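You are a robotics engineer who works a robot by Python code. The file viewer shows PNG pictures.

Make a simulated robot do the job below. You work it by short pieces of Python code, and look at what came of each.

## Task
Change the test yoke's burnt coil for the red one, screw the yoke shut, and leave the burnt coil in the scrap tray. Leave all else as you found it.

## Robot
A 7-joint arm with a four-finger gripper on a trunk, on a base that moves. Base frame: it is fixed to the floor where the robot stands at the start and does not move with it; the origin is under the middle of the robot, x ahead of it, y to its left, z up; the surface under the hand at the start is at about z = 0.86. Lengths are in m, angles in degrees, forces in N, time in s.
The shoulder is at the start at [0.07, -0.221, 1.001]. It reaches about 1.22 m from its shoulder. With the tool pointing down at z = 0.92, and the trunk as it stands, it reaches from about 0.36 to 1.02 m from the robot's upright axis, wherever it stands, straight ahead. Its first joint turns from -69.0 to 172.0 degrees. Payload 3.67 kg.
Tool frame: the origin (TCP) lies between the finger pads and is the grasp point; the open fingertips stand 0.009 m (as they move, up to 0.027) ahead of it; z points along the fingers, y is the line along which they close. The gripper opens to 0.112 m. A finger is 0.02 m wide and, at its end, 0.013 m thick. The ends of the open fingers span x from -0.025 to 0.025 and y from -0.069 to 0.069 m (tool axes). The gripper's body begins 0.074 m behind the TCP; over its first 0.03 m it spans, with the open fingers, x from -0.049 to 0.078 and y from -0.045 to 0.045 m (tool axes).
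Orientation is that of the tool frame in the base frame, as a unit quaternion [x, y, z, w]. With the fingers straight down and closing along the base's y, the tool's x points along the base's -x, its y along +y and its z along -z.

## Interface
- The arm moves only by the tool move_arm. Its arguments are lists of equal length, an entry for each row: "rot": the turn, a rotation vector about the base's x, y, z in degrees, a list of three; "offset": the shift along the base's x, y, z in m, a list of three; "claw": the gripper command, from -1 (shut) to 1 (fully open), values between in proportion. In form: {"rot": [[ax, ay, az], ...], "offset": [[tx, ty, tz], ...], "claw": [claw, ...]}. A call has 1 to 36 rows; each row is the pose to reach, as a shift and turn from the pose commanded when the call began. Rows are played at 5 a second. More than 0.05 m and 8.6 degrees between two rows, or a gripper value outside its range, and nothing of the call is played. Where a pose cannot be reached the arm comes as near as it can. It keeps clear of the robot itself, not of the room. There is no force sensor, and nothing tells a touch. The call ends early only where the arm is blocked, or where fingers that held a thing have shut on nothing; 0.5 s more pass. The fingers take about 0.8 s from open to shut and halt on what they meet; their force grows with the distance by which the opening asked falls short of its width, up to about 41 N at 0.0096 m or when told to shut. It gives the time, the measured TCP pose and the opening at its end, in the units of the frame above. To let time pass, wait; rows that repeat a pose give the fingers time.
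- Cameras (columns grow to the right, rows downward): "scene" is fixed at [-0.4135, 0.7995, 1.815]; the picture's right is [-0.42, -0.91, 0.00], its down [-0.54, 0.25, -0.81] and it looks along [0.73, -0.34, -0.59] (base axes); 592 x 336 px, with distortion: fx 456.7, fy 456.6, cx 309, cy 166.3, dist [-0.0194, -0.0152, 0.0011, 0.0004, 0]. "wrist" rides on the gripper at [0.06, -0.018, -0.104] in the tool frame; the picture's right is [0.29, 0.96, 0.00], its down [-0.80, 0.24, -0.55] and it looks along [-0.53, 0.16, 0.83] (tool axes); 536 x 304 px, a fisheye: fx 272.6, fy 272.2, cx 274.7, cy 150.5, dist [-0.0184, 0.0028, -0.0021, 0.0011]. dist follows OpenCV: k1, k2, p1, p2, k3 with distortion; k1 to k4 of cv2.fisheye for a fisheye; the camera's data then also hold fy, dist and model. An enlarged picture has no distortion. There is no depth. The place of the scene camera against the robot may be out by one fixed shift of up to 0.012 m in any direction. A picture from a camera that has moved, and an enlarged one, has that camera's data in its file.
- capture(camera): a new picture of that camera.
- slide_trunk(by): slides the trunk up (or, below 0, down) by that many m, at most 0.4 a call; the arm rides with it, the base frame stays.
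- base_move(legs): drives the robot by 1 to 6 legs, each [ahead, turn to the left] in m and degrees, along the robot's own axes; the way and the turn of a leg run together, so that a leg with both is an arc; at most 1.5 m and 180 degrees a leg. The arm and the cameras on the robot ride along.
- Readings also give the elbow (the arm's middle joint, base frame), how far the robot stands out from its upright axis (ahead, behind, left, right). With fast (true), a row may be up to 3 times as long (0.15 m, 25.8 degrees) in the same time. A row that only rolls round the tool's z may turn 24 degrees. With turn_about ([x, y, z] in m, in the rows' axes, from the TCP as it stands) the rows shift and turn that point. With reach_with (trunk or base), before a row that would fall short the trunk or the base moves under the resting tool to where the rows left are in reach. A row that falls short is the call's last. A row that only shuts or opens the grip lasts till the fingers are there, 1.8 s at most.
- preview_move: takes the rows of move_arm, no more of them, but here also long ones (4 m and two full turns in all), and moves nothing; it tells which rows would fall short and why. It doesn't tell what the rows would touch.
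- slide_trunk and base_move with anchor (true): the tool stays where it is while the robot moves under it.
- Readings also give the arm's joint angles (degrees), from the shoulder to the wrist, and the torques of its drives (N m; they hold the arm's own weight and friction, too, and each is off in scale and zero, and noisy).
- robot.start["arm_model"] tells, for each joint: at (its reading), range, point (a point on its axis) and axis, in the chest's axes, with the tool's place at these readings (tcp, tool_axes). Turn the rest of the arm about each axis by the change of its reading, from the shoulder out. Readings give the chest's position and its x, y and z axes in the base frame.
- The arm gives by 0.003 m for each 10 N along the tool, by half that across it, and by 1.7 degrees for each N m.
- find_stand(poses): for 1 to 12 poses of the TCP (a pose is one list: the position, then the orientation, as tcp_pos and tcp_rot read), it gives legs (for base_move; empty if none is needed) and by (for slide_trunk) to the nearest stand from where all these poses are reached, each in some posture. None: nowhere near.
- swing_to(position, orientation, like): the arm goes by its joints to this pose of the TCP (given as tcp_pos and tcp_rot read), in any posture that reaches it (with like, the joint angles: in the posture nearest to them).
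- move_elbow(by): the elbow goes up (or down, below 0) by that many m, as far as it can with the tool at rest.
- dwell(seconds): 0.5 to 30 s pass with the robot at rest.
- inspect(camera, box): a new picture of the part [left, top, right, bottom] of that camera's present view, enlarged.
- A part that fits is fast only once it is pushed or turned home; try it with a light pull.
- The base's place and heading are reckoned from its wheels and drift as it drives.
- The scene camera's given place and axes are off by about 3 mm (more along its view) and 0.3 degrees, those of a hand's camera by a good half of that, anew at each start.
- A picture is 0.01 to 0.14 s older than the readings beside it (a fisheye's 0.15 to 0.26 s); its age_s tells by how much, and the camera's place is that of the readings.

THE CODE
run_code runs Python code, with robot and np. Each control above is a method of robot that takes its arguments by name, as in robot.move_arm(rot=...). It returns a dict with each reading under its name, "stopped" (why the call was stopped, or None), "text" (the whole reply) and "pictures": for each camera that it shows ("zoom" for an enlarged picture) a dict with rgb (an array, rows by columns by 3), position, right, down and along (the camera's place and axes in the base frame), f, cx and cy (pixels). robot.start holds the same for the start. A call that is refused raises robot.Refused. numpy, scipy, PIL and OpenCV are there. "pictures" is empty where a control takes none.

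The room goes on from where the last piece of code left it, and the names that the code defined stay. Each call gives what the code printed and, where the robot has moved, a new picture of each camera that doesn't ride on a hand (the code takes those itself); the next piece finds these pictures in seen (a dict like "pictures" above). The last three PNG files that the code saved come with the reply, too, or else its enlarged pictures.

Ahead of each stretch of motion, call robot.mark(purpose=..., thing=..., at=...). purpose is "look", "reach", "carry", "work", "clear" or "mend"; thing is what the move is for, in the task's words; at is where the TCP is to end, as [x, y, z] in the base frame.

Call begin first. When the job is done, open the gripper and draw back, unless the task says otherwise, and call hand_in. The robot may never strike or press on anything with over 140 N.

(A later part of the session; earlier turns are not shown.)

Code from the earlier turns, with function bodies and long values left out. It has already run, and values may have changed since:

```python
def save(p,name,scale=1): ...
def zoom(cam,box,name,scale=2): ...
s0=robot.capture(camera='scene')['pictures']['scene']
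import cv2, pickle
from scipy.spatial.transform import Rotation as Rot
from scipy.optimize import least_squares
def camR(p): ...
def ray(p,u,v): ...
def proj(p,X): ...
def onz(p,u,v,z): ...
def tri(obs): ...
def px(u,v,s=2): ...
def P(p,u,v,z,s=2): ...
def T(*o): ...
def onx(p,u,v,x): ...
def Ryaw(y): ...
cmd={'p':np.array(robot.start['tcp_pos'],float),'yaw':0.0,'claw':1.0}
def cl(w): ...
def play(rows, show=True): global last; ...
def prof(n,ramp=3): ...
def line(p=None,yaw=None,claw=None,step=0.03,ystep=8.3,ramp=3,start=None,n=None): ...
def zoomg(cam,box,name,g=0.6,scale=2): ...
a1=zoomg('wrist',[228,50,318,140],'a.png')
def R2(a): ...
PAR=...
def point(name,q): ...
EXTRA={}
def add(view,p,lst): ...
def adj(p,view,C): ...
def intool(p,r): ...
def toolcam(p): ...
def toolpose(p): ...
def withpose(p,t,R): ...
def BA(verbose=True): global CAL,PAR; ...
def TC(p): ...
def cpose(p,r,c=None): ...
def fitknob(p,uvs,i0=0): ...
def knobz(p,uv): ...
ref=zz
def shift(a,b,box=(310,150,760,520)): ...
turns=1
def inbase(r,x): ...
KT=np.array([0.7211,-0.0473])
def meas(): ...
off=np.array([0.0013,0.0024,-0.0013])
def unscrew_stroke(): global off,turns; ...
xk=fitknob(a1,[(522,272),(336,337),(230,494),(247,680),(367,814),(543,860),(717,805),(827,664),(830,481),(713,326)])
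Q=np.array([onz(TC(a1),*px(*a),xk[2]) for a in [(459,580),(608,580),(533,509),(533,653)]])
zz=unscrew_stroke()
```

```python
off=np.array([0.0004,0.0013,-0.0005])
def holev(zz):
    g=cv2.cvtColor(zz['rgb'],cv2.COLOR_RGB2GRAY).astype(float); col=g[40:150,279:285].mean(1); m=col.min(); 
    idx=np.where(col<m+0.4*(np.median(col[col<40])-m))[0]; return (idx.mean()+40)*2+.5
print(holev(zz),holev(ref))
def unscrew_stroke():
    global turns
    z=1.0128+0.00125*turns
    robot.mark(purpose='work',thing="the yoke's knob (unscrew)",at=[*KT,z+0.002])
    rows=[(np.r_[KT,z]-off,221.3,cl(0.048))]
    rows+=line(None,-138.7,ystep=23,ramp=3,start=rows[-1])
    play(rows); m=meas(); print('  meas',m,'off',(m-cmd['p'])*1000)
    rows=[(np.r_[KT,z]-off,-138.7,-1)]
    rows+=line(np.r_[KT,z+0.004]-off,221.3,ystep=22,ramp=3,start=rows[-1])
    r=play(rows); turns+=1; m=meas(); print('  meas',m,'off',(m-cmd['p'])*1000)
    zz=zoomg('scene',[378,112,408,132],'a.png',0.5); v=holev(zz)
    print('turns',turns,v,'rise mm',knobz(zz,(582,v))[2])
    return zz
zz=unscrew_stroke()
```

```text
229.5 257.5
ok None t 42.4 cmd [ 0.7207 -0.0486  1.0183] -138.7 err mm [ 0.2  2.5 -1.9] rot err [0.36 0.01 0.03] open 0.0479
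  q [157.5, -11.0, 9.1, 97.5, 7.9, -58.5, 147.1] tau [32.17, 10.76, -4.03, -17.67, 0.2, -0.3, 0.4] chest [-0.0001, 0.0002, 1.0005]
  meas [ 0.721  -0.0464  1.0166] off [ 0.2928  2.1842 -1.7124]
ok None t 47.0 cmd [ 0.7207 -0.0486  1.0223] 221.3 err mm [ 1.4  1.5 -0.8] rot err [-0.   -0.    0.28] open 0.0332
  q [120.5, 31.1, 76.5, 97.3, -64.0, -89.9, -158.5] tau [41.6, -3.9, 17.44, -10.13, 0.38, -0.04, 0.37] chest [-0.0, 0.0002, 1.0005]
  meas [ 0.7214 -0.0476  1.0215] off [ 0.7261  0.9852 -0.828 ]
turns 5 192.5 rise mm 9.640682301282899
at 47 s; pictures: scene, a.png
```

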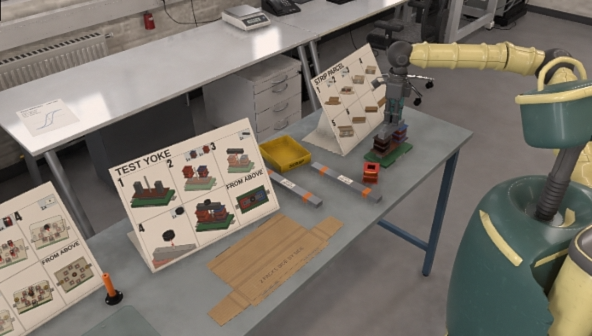

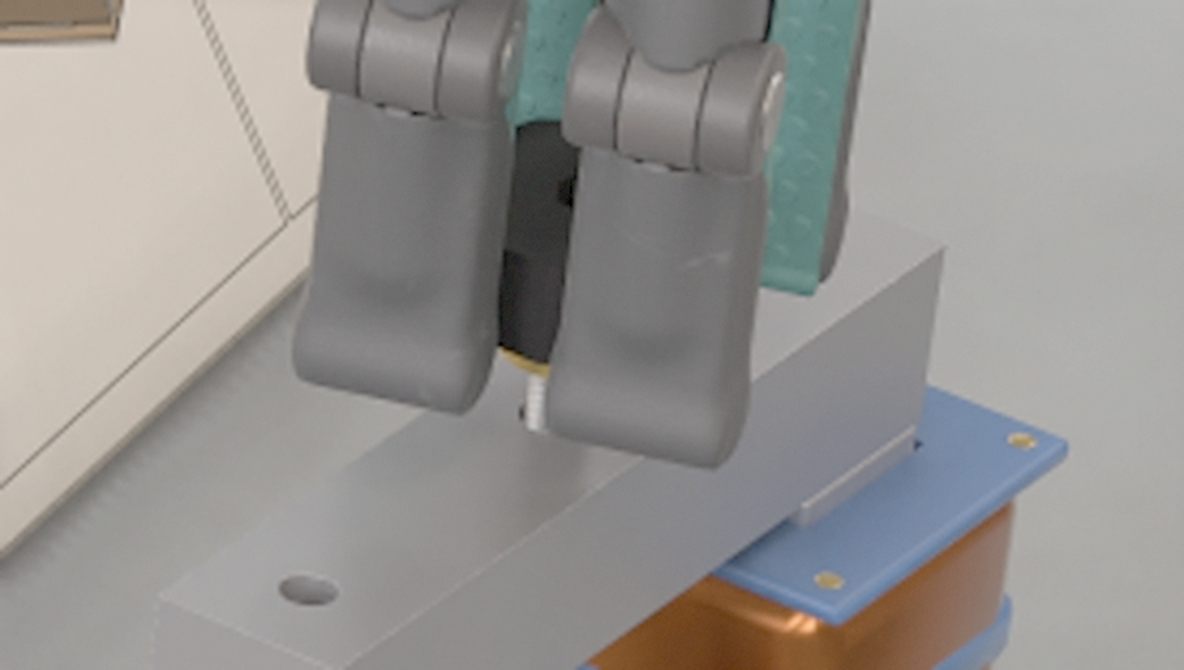

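```python
c1=zoomg('wrist',[200,75,350,215],'b.png')
```

```text
at 47 s; pictures: b.png
```

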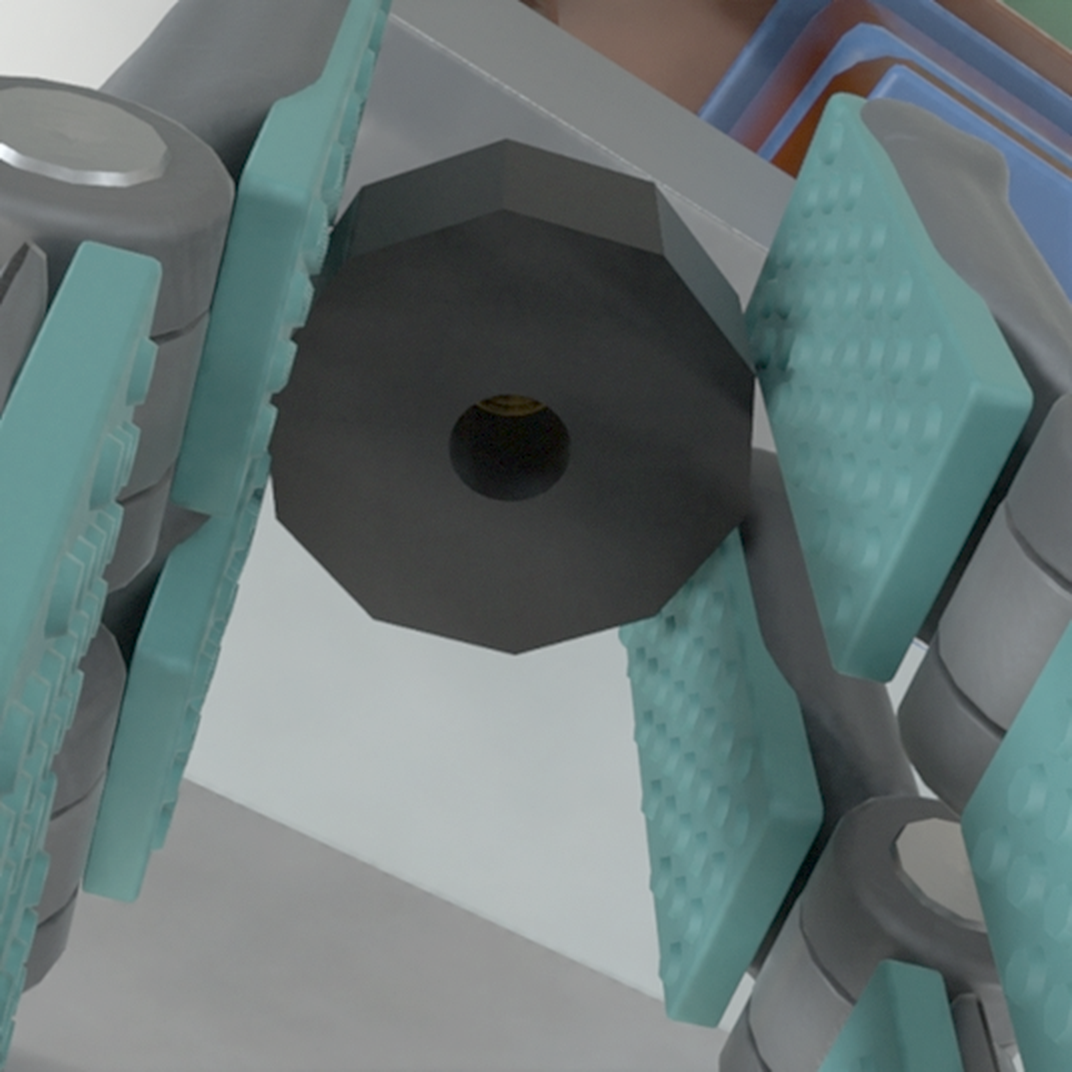

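```python
xk=fitknob(c1,[(505,210),(348,258),None,(276,516),(373,618),(515,655),(656,616),(750,514),(756,376),(663,255)])
PSI=23.5; nn=R2(PSI)@[1,0]; uu=R2(PSI)@[0,1]
def Y(n,u): return KT+n*nn+u*uu
def path(wps,yaw=None,claw=None,blend=0.04,vmax=0.04,v0=0.004,v1=0.003,acc=0.008,yspan=None,cspan=None):
    pts=[cmd['p']]+[np.array(w,float) for w in wps]; D=[pts[0]]
    bl=blend if hasattr(blend,'__len__') else [blend]*(len(pts)-2)
    for i in range(1,len(pts)-1):
        a,b,c=pts[i-1],pts[i],pts[i+1]; la,lc=np.linalg.norm(b-a),np.linalg.norm(c-b)
        bi=bl[i-1] if hasattr(bl[i-1],'__len__') else (bl[i-1],)*2
        A=b+(a-b)/la*min(bi[0],la*(1 if i==1 else .5)); C=b+(c-b)/lc*min(bi[1],lc*(1 if i==len(pts)-2 else .5))
        D+=[(1-t)**2*A+2*t*(1-t)*b+t*t*C for t in np.linspace(0,1,30)]
    D.append(pts[-1]); D=np.array(D); s=np.r_[0,np.cumsum(np.linalg.norm(np.diff(D,axis=0),axis=1))]; L=s[-1]
    S=np.linspace(0,L,3000); y0=cmd['yaw']; y1=y0 if yaw is None else yaw; c0=cmd['claw']; c1=c0 if claw is None else claw
    def ramp(span):
        a,b=span or (0,0); t=np.clip((S-a)/(L-b-a),0,1); return 0.5*t+0.5*t*t*(3-2*t)
    Yw=y0+(y1-y0)*ramp(yspan); Cw=c0+(c1-c0)*ramp(cspan)
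    v=np.minimum(vmax,np.minimum(np.sqrt(v0**2+2*acc*S*np.minimum(1,S/0.03)),np.sqrt(v1**2+2*acc*(L-S)*np.minimum(1,(L-S)/0.03))))
    v=np.minimum(v,8.2/np.maximum(np.abs(np.gradient(Yw,S)),1e-9))
    t=np.r_[0,np.cumsum(np.diff(S)/((v[1:]+v[:-1])/2))]; n=int(np.ceil(t[-1])); ss=np.interp(np.arange(1,n+1)/n*t[-1],t,S)
    return [(np.array([np.interp(x,s,D[:,k]) for k in range(3)]),np.interp(x,S,Yw),np.interp(x,S,Cw)) for x in ss]
def prev(rows):
    r=robot.preview_move(rot=[[0,0,float(y-cmd['yaw'])] for p,y,c in rows],offset=[[float(v) for v in (np.array(p)-cmd['p'])] for p,y,c in rows],claw=[float(c) for p,y,c in rows]); print(len(rows),r['text']); return 'every row is in reach' in r['text']
KP=Y(-0.08,-0.17); ZT=0.8598
knob_off_pose=dict(cmd)
zset=ZT+xk[2]+0.020+0.0005
rows=path([np.r_[cmd['p'][:2],1.055],np.r_[KP,1.04],np.r_[KP,zset+0.004]],yaw=185.3,blend=[(0.02,0.04),0.07],yspan=(0.02,0.03))
for r in rows: print(r[0],round(r[1],1))
if prev(rows):
    robot.mark(purpose='carry',thing="the yoke's knob (lay aside)",at=[*KP,zset])
    play(rows)
    d1=zoomg('wrist',[200,75,350,215],'b.png')
    u,v=proj(s0,[*KP,0.88])[0]; sd=zoomg('scene',[u-25,v-20,u+25,v+20],'a.png',0.6)
```

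```text
knob in tool mm [-1.2911 -0.4183 10.1052] phase -17.45806370013256 rms 0.5186956518848924
[ 0.7207 -0.0486  1.0266] 221.3
[ 0.7207 -0.0486  1.0331] 221.3
[ 0.7206 -0.052   1.0447] 221.1
[ 0.72   -0.0727  1.0521] 219.2
[ 0.7192 -0.1033  1.0506] 215.8
[ 0.7181 -0.141   1.0476] 210.5
[ 0.7171 -0.18    1.0436] 204.4
[ 0.7161 -0.2149  1.0267] 198.1
[ 0.7156 -0.2329  0.9926] 192.4
[ 0.7155 -0.2351  0.9576] 188.1
[ 0.7155 -0.2351  0.9301] 185.7
[ 0.7155 -0.2351  0.9118] 185.3
[ 0.7155 -0.2351  0.9025] 185.3
[ 0.7155 -0.2351  0.8976] 185.3
[ 0.7155 -0.2351  0.8944] 185.3
15 every row is in reach
ok None t 50.3 cmd [ 0.7155 -0.2351  0.8944] 185.3 err mm [ 0.5775  1.7001 -0.8052] rot err [-0.11 -0.12  0.09] open 0.0332
  q [119.1, 48.8, 65.1, 106.9, -72.8, -82.7, -132.6] tau [37.68, -9.56, 16.98, -6.93, 0.05, -0.04, 0.22] chest [-0.0, 0.0, 1.0005]
at 50 s; pictures: scene, b.png, a.png
```

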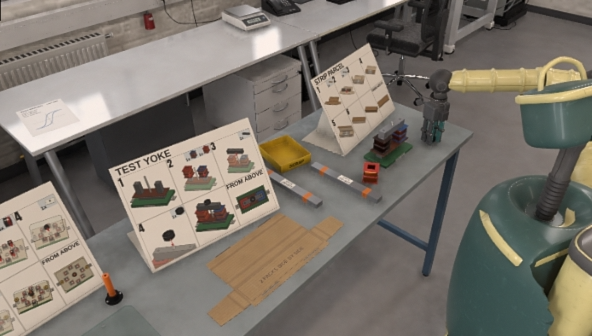

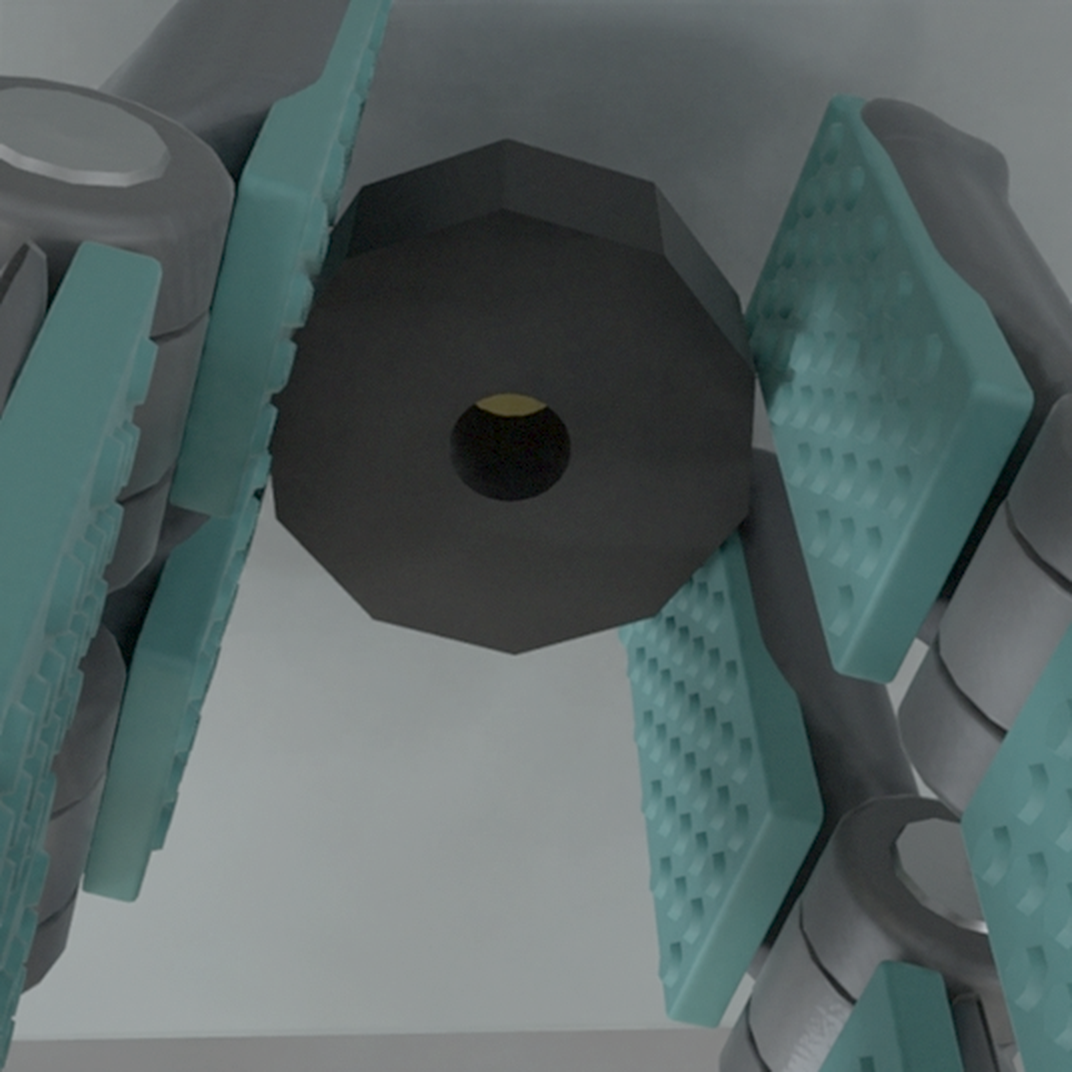

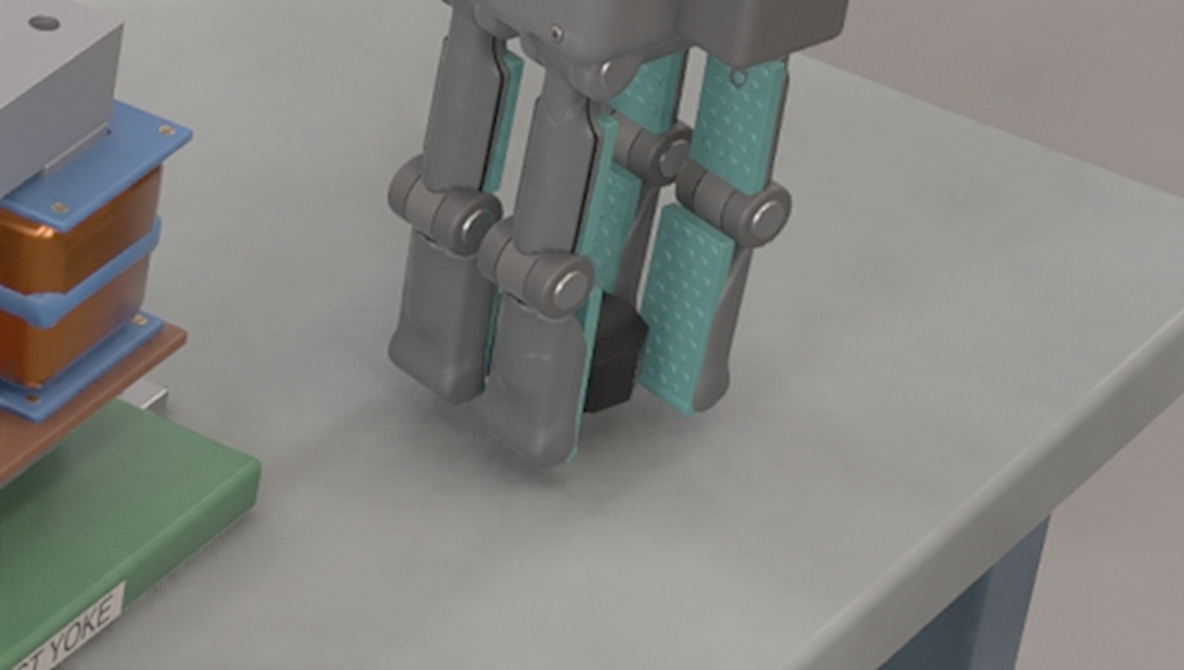

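```python
play(line([*KP,zset-0.0005],n=2,ramp=1))
knob_set=dict(cmd)
robot.mark(purpose='clear',thing="the yoke's knob",at=[*KP,zset])
play([(cmd['p'],cmd['yaw'],cl(0.05))])
d2=zoomg('wrist',[200,75,350,215],'b.png'); knob_set_r=last
BG=np.r_[KT,0.9885]-off
robot.mark(purpose='reach',thing="the yoke's bar",at=list(BG))
rows=path([np.r_[KP,1.035],np.r_[BG[:2],1.05],BG],yaw=90+PSI,blend=[0.07,(0.04,0.022)],yspan=(0.035,0.045),v1=0.002)
if prev(rows):
    rb=play(rows)
    e1=zoomg('wrist',[140,0,420,220],'a.png',0.8)
    se=zoomg('scene',[358,105,452,160],'c.png',0.7)
```

```text
ok None t 51.0 cmd [ 0.7155 -0.2351  0.8899] 185.3 err mm [1.1775 0.4001 0.7948] rot err [-0.11 -0.12  0.09] open 0.0332
  q [119.0, 49.0, 64.8, 107.0, -73.1, -82.4, -132.7] tau [38.27, -8.48, 17.59, -8.41, 0.02, 0.01, 0.21] chest [-0.0, -0.0001, 1.0005]
ok None t 51.6 cmd [ 0.7155 -0.2351  0.8899] 185.3 err mm [ 0.6775  0.8001 -0.3052] rot err [-0.11 -0.12  0.09] open 0.0502
  q [118.9, 48.9, 64.8, 106.8, -73.0, -82.4, -132.7] tau [38.06, -10.65, 17.34, -8.08, 0.06, -0.05, 0.36] chest [-0.0001, 0.0, 1.0005]
18 every row is in reach
ok None t 55.7 cmd [ 0.7207 -0.0486  0.989 ] 113.5 err mm [ 0.9  2.1 -0.3] rot err [-0.   -0.   -0.09] open 0.0502
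  q [128.4, 28.3, 62.3, 99.0, -57.7, -79.1, -54.1] tau [40.22, -3.75, 15.29, -12.23, 0.05, 0.01, 0.29] chest [-0.0001, 0.0002, 1.0005]
at 56 s; pictures: scene, b.png, a.png, c.png
```

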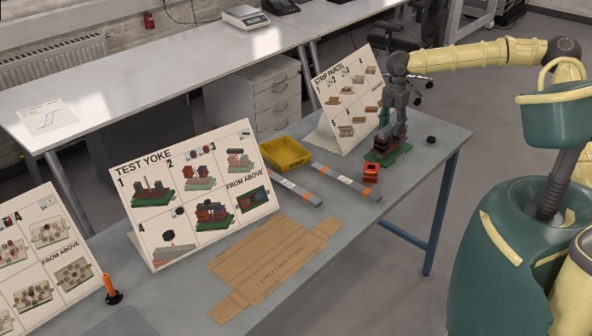

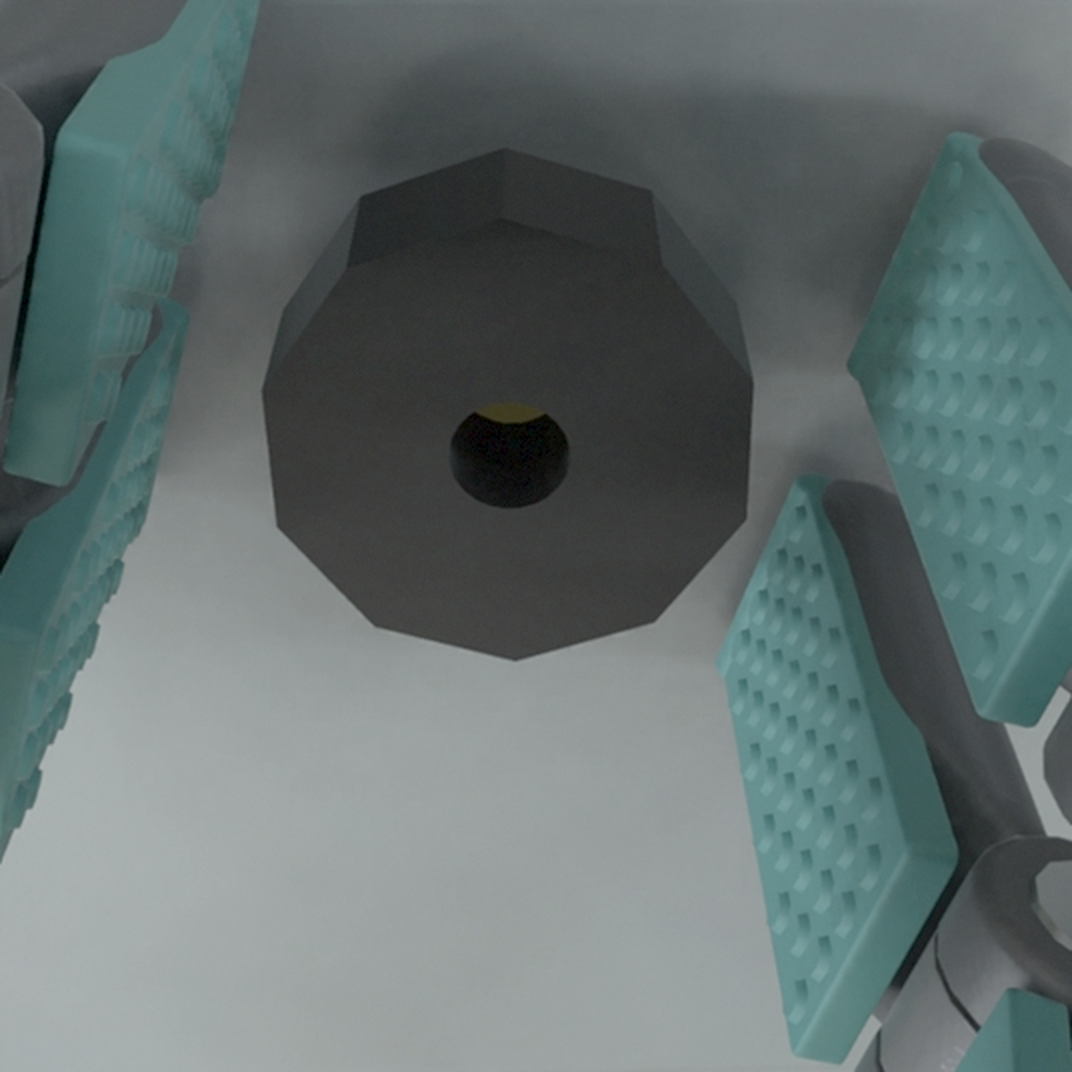

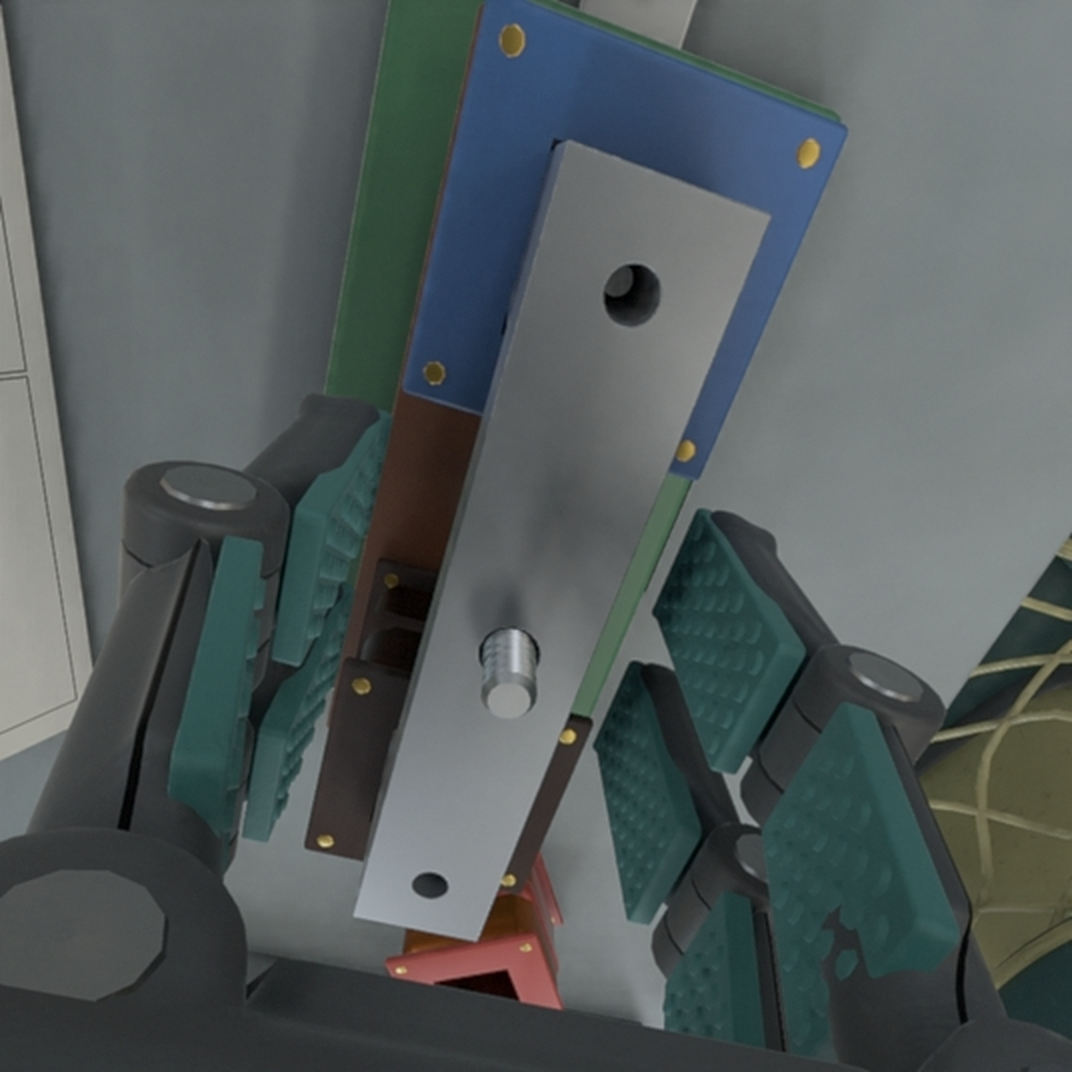

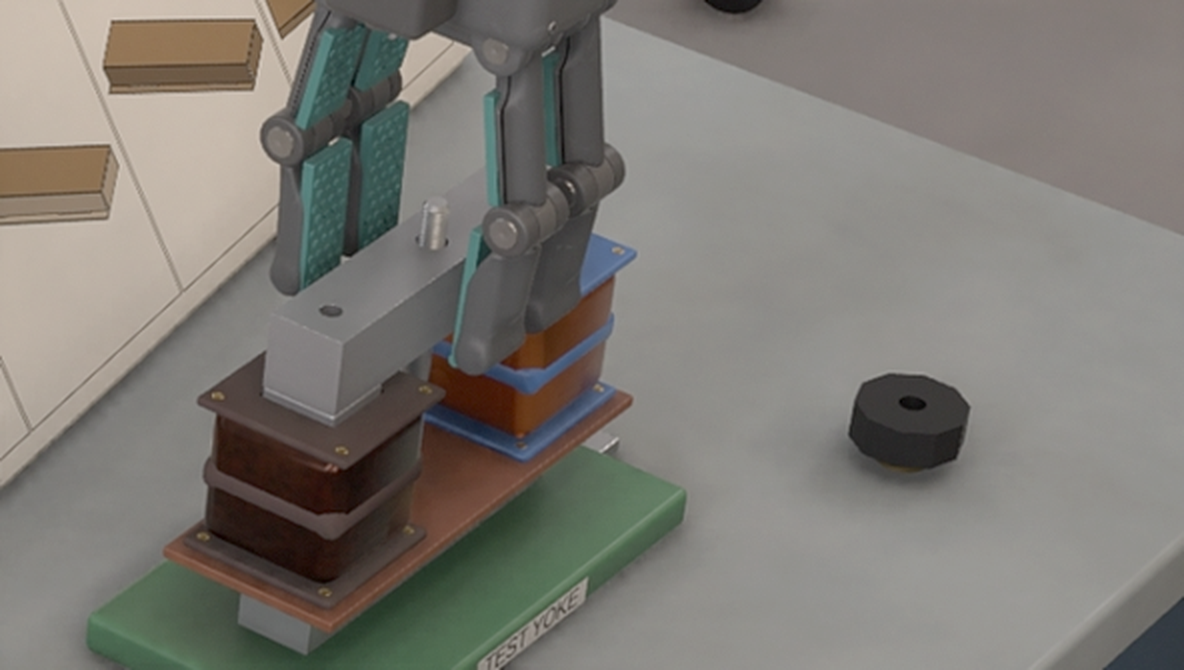

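```python
PAR['zrod']=0.9963
EXTRA['rod']=lambda n,q: np.array([q['kx'],q['ky'],q['zrod']])
L=[(('l',1,-1,0),(511,40)),(('l',-1,-1,0),(808,153)),(('l',1,1,0),(434,372)),(('l',-1,1,0),(685,450)),(('b',1,-1,0),(361,686)),(('b',1,1,0),(324,841)),(('b',-1,-1,0),(567,736)),(('b',-1,1,0),(508,880)),(('b',1,-1,1),(391,580)),(('hole',-1),(632,294)),(('hole',1),(430,884)),(('barc',1,-1,0),(566,140)),(('barc',-1,-1,0),(771,215)),(('barc',1,1,0),(354,916)),(('barc',-1,1,0),(477,941)),(('r',1,-1,0),(401,970)),(('r',-1,-1,0),(525,947)),(('rod',),(509,700))]
add('W4',cpose(e1,rb),L); add('S',se,[(('rod',),(434,203))])
BA()
def pnp(p,L,guess=None,free_tilt=0.15):
    g=guess or cmd; q=TC(p)
    X=np.array([point(n,PAR) if isinstance(n,tuple) else n for n,a in L]); U=np.array([px(*a) for n,a in L])
    def f(x):
        R=Rot.from_rotvec(x[3:],degrees=True)*Ryaw(g['yaw']); return np.r_[np.ravel(proj(q,R.inv().apply(X-g['p']-x[:3]/1000))-U)/0.5,x[3:5]/free_tilt]
    s=least_squares(f,np.zeros(6)); t=g['p']+s.x[:3]/1000
    print('tool at',t,'minus cmd mm',s.x[:3],'rot',s.x[3:],'rms',f(s.x)[:-2].std()*.5)
    return t,Rot.from_rotvec(s.x[3:],degrees=True)*Ryaw(g['yaw'])
t,R=pnp(e1,L)
for n in [('hole',1),('hole',-1),('rod',)]: print(n,R.inv().apply(point(n,PAR)-t)*1000)
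xk2=fitknob(d2,[(503,219),(347,268),(261,389),(276,526),(375,626),(515,661),(654,622),(747,518),(753,382),(662,262)])
e2=zoomg('wrist',[240,135,300,185],'a.png',0.8)
e3=zoomg('wrist',[280,20,340,80],'b.png',0.6)
```

```text
rms 0.4934785938534448
{'yx': (0.7207, 0.36), 'yy': (-0.0486, 0.37), 'psi': (23.5098, 0.11), 'zbar': (0.9828, 2.01), 'd': (0.0521, 0.15), 'hw': (0.0123, 0.07), 'hl': (0.0643, 0.17), 'hbar': (0.0258, 0.31), 'zk': (1.0032, 1.99), 'kx': (0.7207, 0.35), 'ky': (-0.0484, 0.36), 'kphi': (23.42, 0.12), 'kr': (0.0179, 0.05), 'rv': (0.0215, 0.06), 'hc': (0.049, 0.17), 'zc': (0.9549, 2.02), 'zr': (0.9119, 2.06), 'bx': (0.6998, 0.4), 'by': (-0.0008, 0.44), 'bpsi': (23.5755, 0.14), 'lx': (0.7414, 0.38), 'ly': (-0.0962, 0.35), 'lpsi': (23.5934, 0.15), 'rx': (0.6142, 0.55), 'ry': (0.0934, 0.66), 'rpsi': (55.0287, 0.14), 'fy70': (0.0353, 0.21), 'fz70': (0.0224, 2.05), 'fxo': (0.0247, 0.16), 'fxi': (0.0053, 0.07), 'fy48': (0.0243, 0.17), 'fz48': (0.025, 2.06), 'zrod': (0.9957, 2.01)}
wrist [ 0.8776 -0.359  -0.2051] [ 0.1869  0.0058 -0.1252]
S [-8.1494  0.1971  2.6527] [-0.0411 -0.0783  0.003 ]
W0 [-0.1812  0.0763 -0.275 ] [-0.0019 -0.0301 -0.1102]
W1 [ 0.2025 -1.0365  0.303 ] [ 0.2859 -0.0652  0.4083]
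W2 [-0.4734  0.349  -0.3604] [ 0.0731  0.0475 -0.062 ]
W4 [0.4958 0.3312 0.3158] [ 0.0038  0.058  -0.0992]
out W0 ('kv', 5) [-1.769   0.3981]
out W1 ('kv', 3) [0.101  1.7544]
out T ('f48', 2, 1) [-1.7363  0.4501]
tool at [ 0.7212 -0.0482  0.9894] minus cmd mm [0.503  0.4264 0.4051] rot [-0.0114  0.1285 -0.1964] rms 0.29317671259762257
('hole', 1) [-51.8897   0.7616   6.6285]
('hole', -1) [52.2303  0.387   6.5539]
('rod',) [ 0.0386  0.5939 -6.2659]
knob in tool mm [-2.0649 -0.2942 10.2467] phase -17.826109483143814 rms 0.36515571104799216
at 56 s; pictures: a.png, b.png
```

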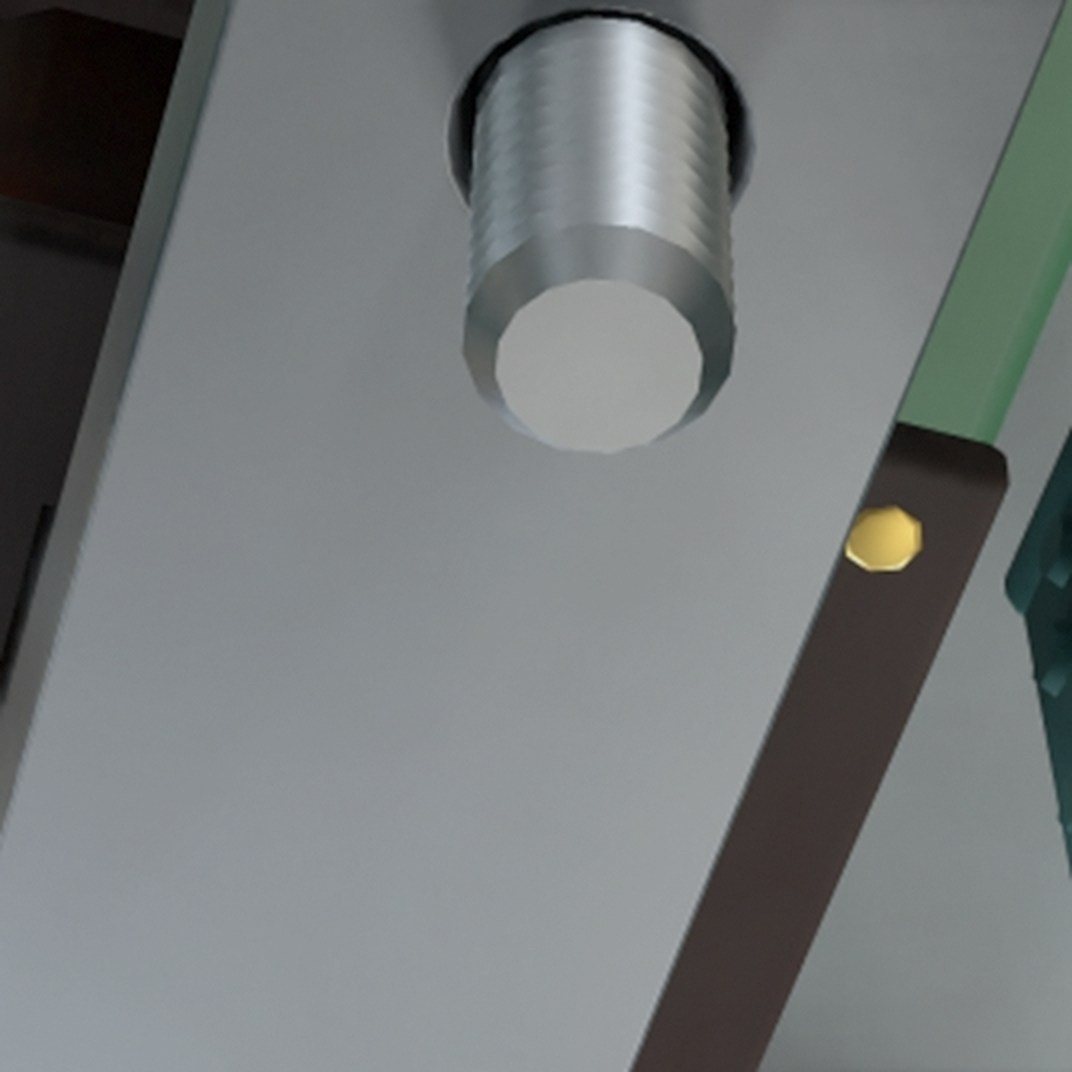

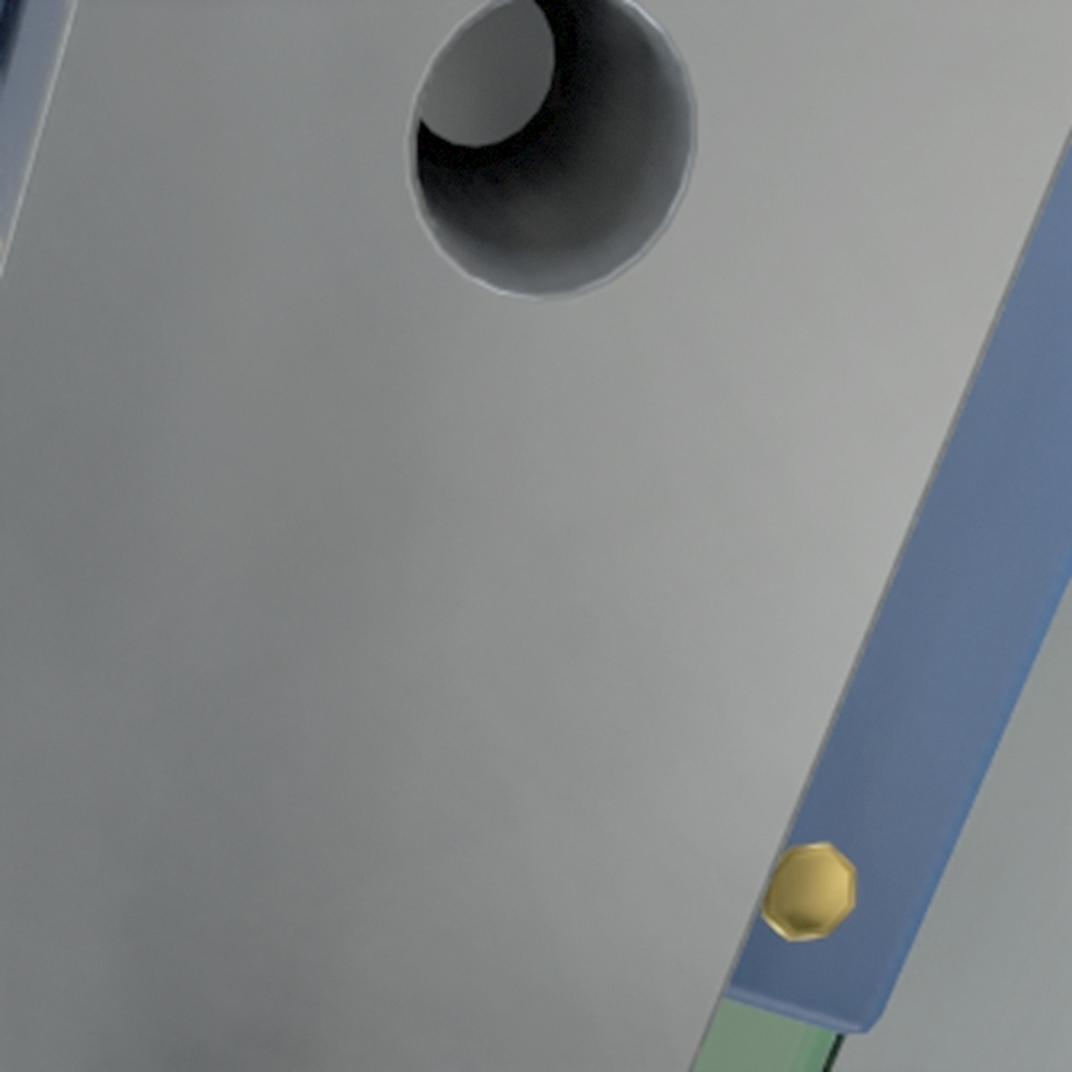

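```python
KT=np.array([PAR['kx'],PAR['ky']]); off=np.zeros(3)
BG=np.array([0.7204,-0.0487,0.989])
play([(BG,113.6,-1)]); bar_grip=dict(cmd)
e4=zoomg('wrist',[140,0,420,220],'a.png',0.8)
BP=Y(-0.10,-0.02)
robot.mark(purpose='carry',thing="the yoke's bar (lay aside)",at=[*BP,0.891])
rows=line([*BG[:2],1.041],step=0.007,ramp=3)
r=play(rows)
e5=zoomg('wrist',[140,0,420,220],'b.png',0.8); e5c=dict(cmd)
se2=zoomg('scene',[358,95,438,155],'c.png',0.7)
```

```text
ok None t 56.8 cmd [ 0.7204 -0.0487  0.989 ] 113.6 err mm [ 0.4  0.5 -0.7] rot err [-0.   -0.   -0.19] open 0.0251
  q [127.9, 28.6, 62.9, 99.1, -58.2, -79.5, -53.9] tau [40.9, -3.62, 16.33, -12.79, 0.38, -0.01, 0.24] chest [-0.0, 0.0002, 1.0008]
ok None t 59.2 cmd [ 0.7204 -0.0487  1.041 ] 113.6 err mm [0.3 0.6 1.9] rot err [-0.   -0.   -0.19] open 0.0251
  q [130.4, 28.2, 64.6, 96.2, -55.5, -83.6, -55.4] tau [43.06, -3.12, 17.38, -13.62, -0.06, -0.06, 0.37] chest [0.0002, 0.0001, 1.0003]
at 59 s; pictures: scene, a.png, b.png, c.png
```

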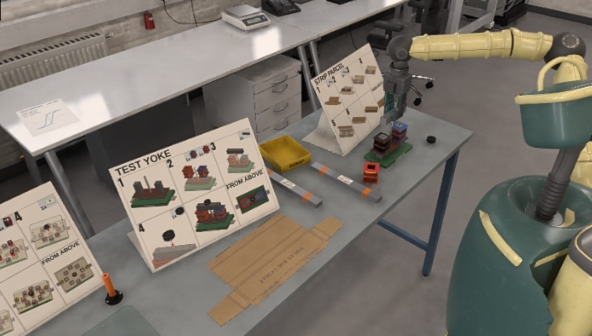

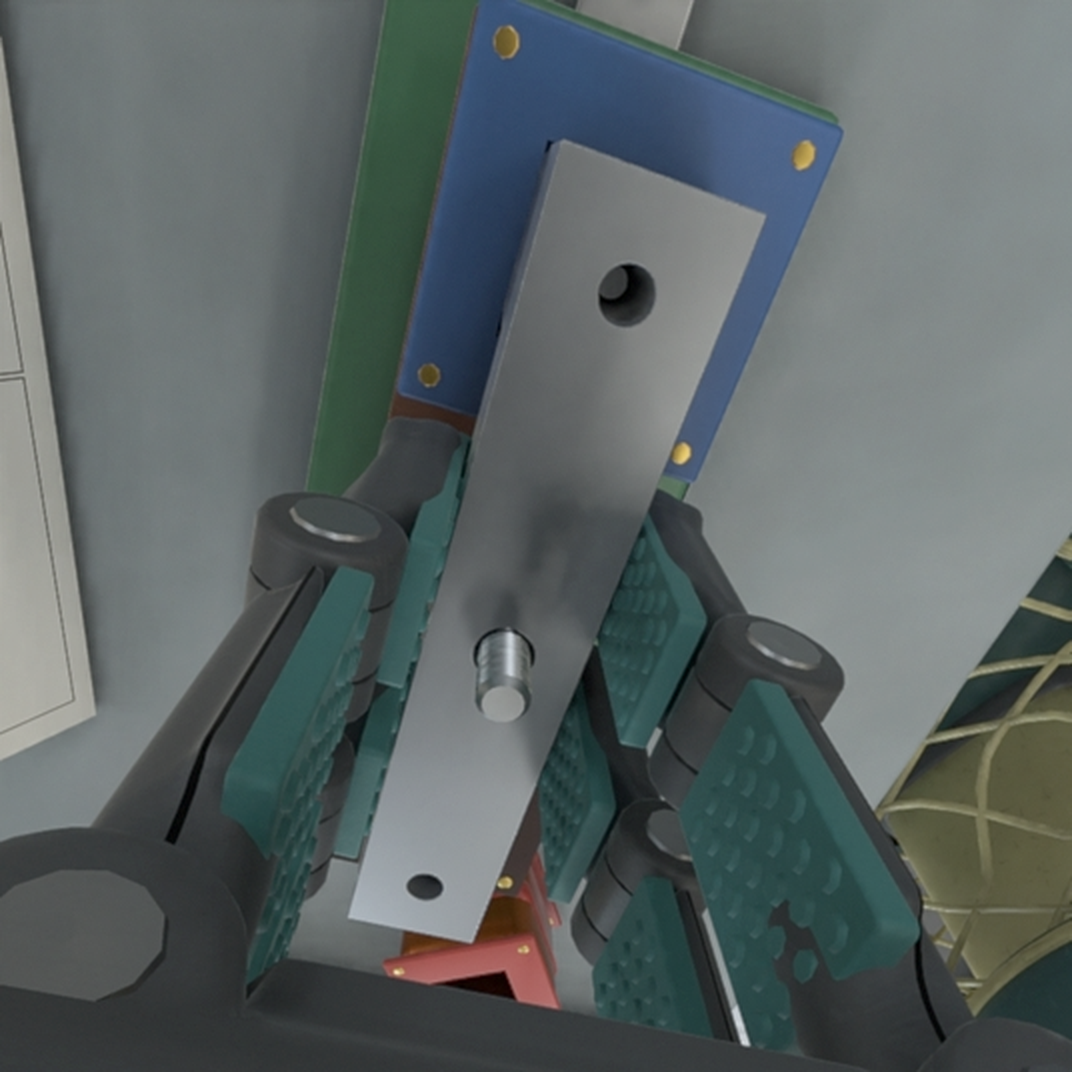

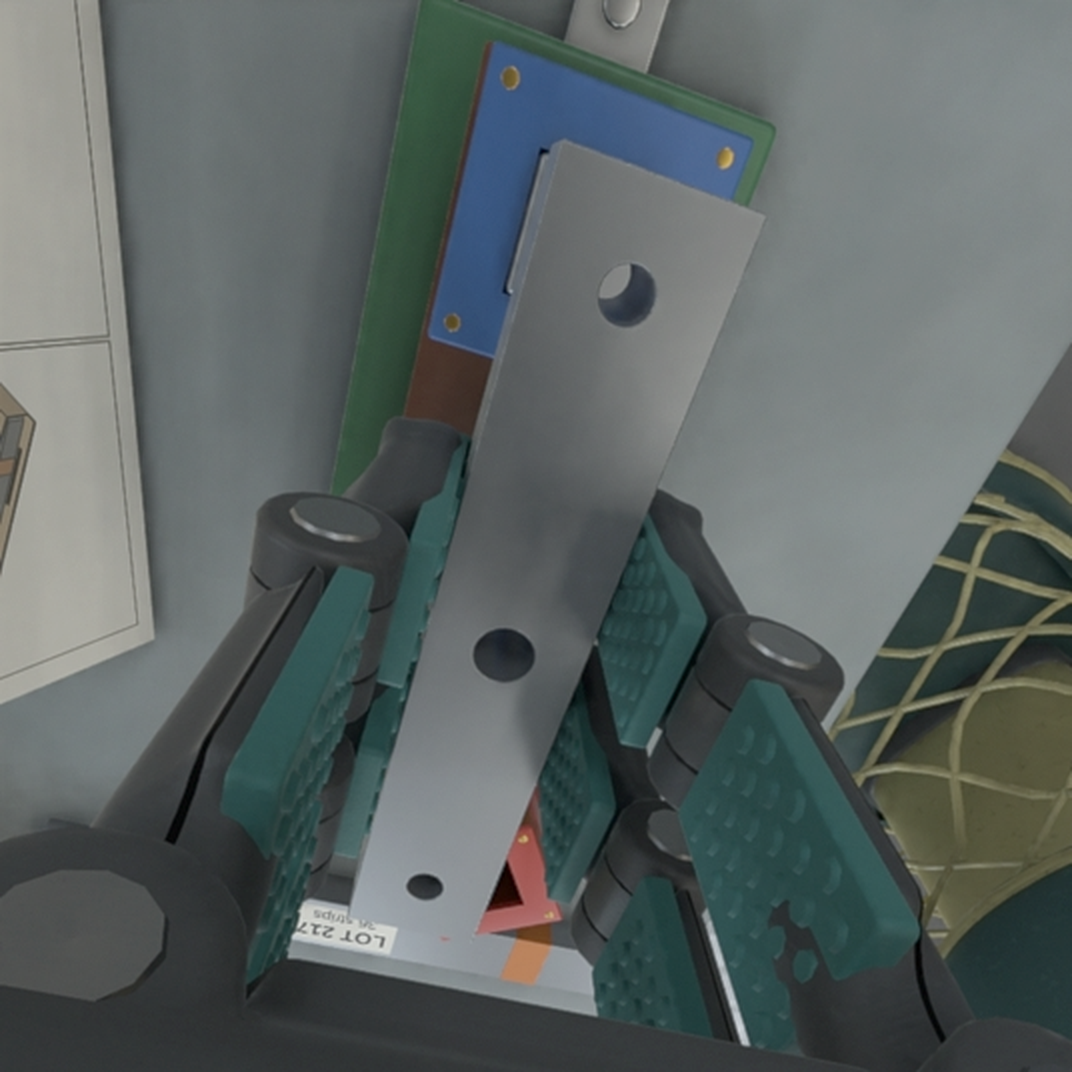

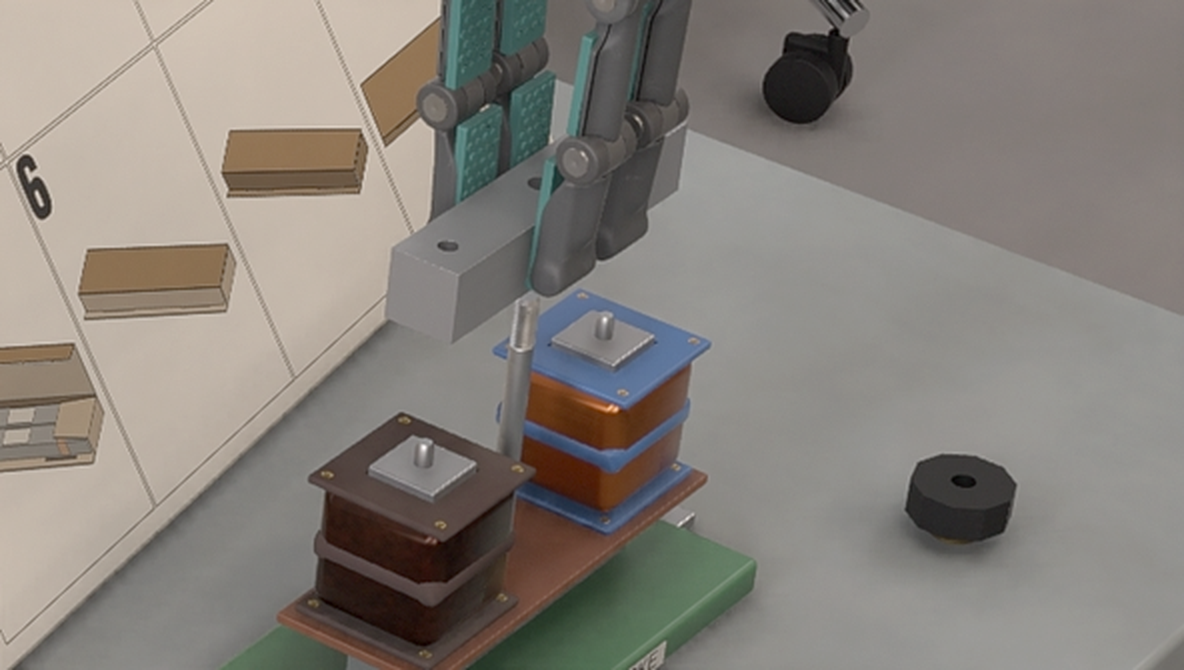

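```python
rows=path([np.r_[BP,1.045],np.r_[BP,0.8907]],blend=[(0.045,0.06)],v1=0.002)
if prev(rows):
    play(rows); bar_set=dict(cmd)
    robot.mark(purpose='clear',thing="the yoke's bar",at=list(cmd['p']))
    play([(cmd['p'],cmd['yaw'],cl(0.045))])
    f1=zoomg('wrist',[140,0,420,220],'a.png',0.8)
    CG=np.array([PAR['bx'],PAR['by'],0.946])
    robot.mark(purpose='reach',thing="the burnt coil",at=list(CG))
    rows=path([np.r_[BP,1.03],np.r_[CG[:2],1.045],CG],claw=cl(0.078),blend=[(0.06,0.04),(0.035,0.035)],cspan=(0.05,0.11),v1=0.002)
    if prev(rows):
        rc=play(rows)
        f2=zoomg('wrist',[140,0,420,220],'b.png',0.8)
        sf=zoomg('scene',[345,115,440,185],'c.png',0.7)
```

```text
13 every row is in reach
ok None t 62.2 cmd [ 0.637  -0.1067  0.8907] 113.6 err mm [-0.8559  1.2589 -0.2   ] rot err [-0.   -0.   -0.19] open 0.0251
  q [127.4, 37.7, 57.9, 116.6, -66.3, -71.8, -46.6] tau [38.21, -6.72, 16.58, -10.82, 0.2, -0.08, 0.28] chest [0.0008, 0.0004, 1.0015]
ok None t 62.8 cmd [ 0.637  -0.1067  0.8907] 113.6 err mm [-1.3559  1.2589 -0.4   ] rot err [-0.   -0.   -0.19] open 0.0448
  q [127.5, 37.7, 57.9, 116.7, -66.2, -71.8, -46.6] tau [35.32, -6.82, 15.49, -10.21, -0.03, -0.08, 0.26] chest [0.0008, 0.0002, 1.0015]
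16 every row is in reach
ok None t 66.3 cmd [ 0.6998 -0.0008  0.946 ] 113.6 err mm [2.0648 0.7171 1.3   ] rot err [-0.   -0.   -0.19] open 0.0781
  q [126.5, 24.6, 62.2, 101.5, -58.9, -74.8, -48.9] tau [40.14, -1.79, 14.71, -10.42, 0.04, 0.09, 0.47] chest [-0.0002, 0.0, 0.9993]
at 66 s; pictures: scene, a.png, b.png, c.png
```

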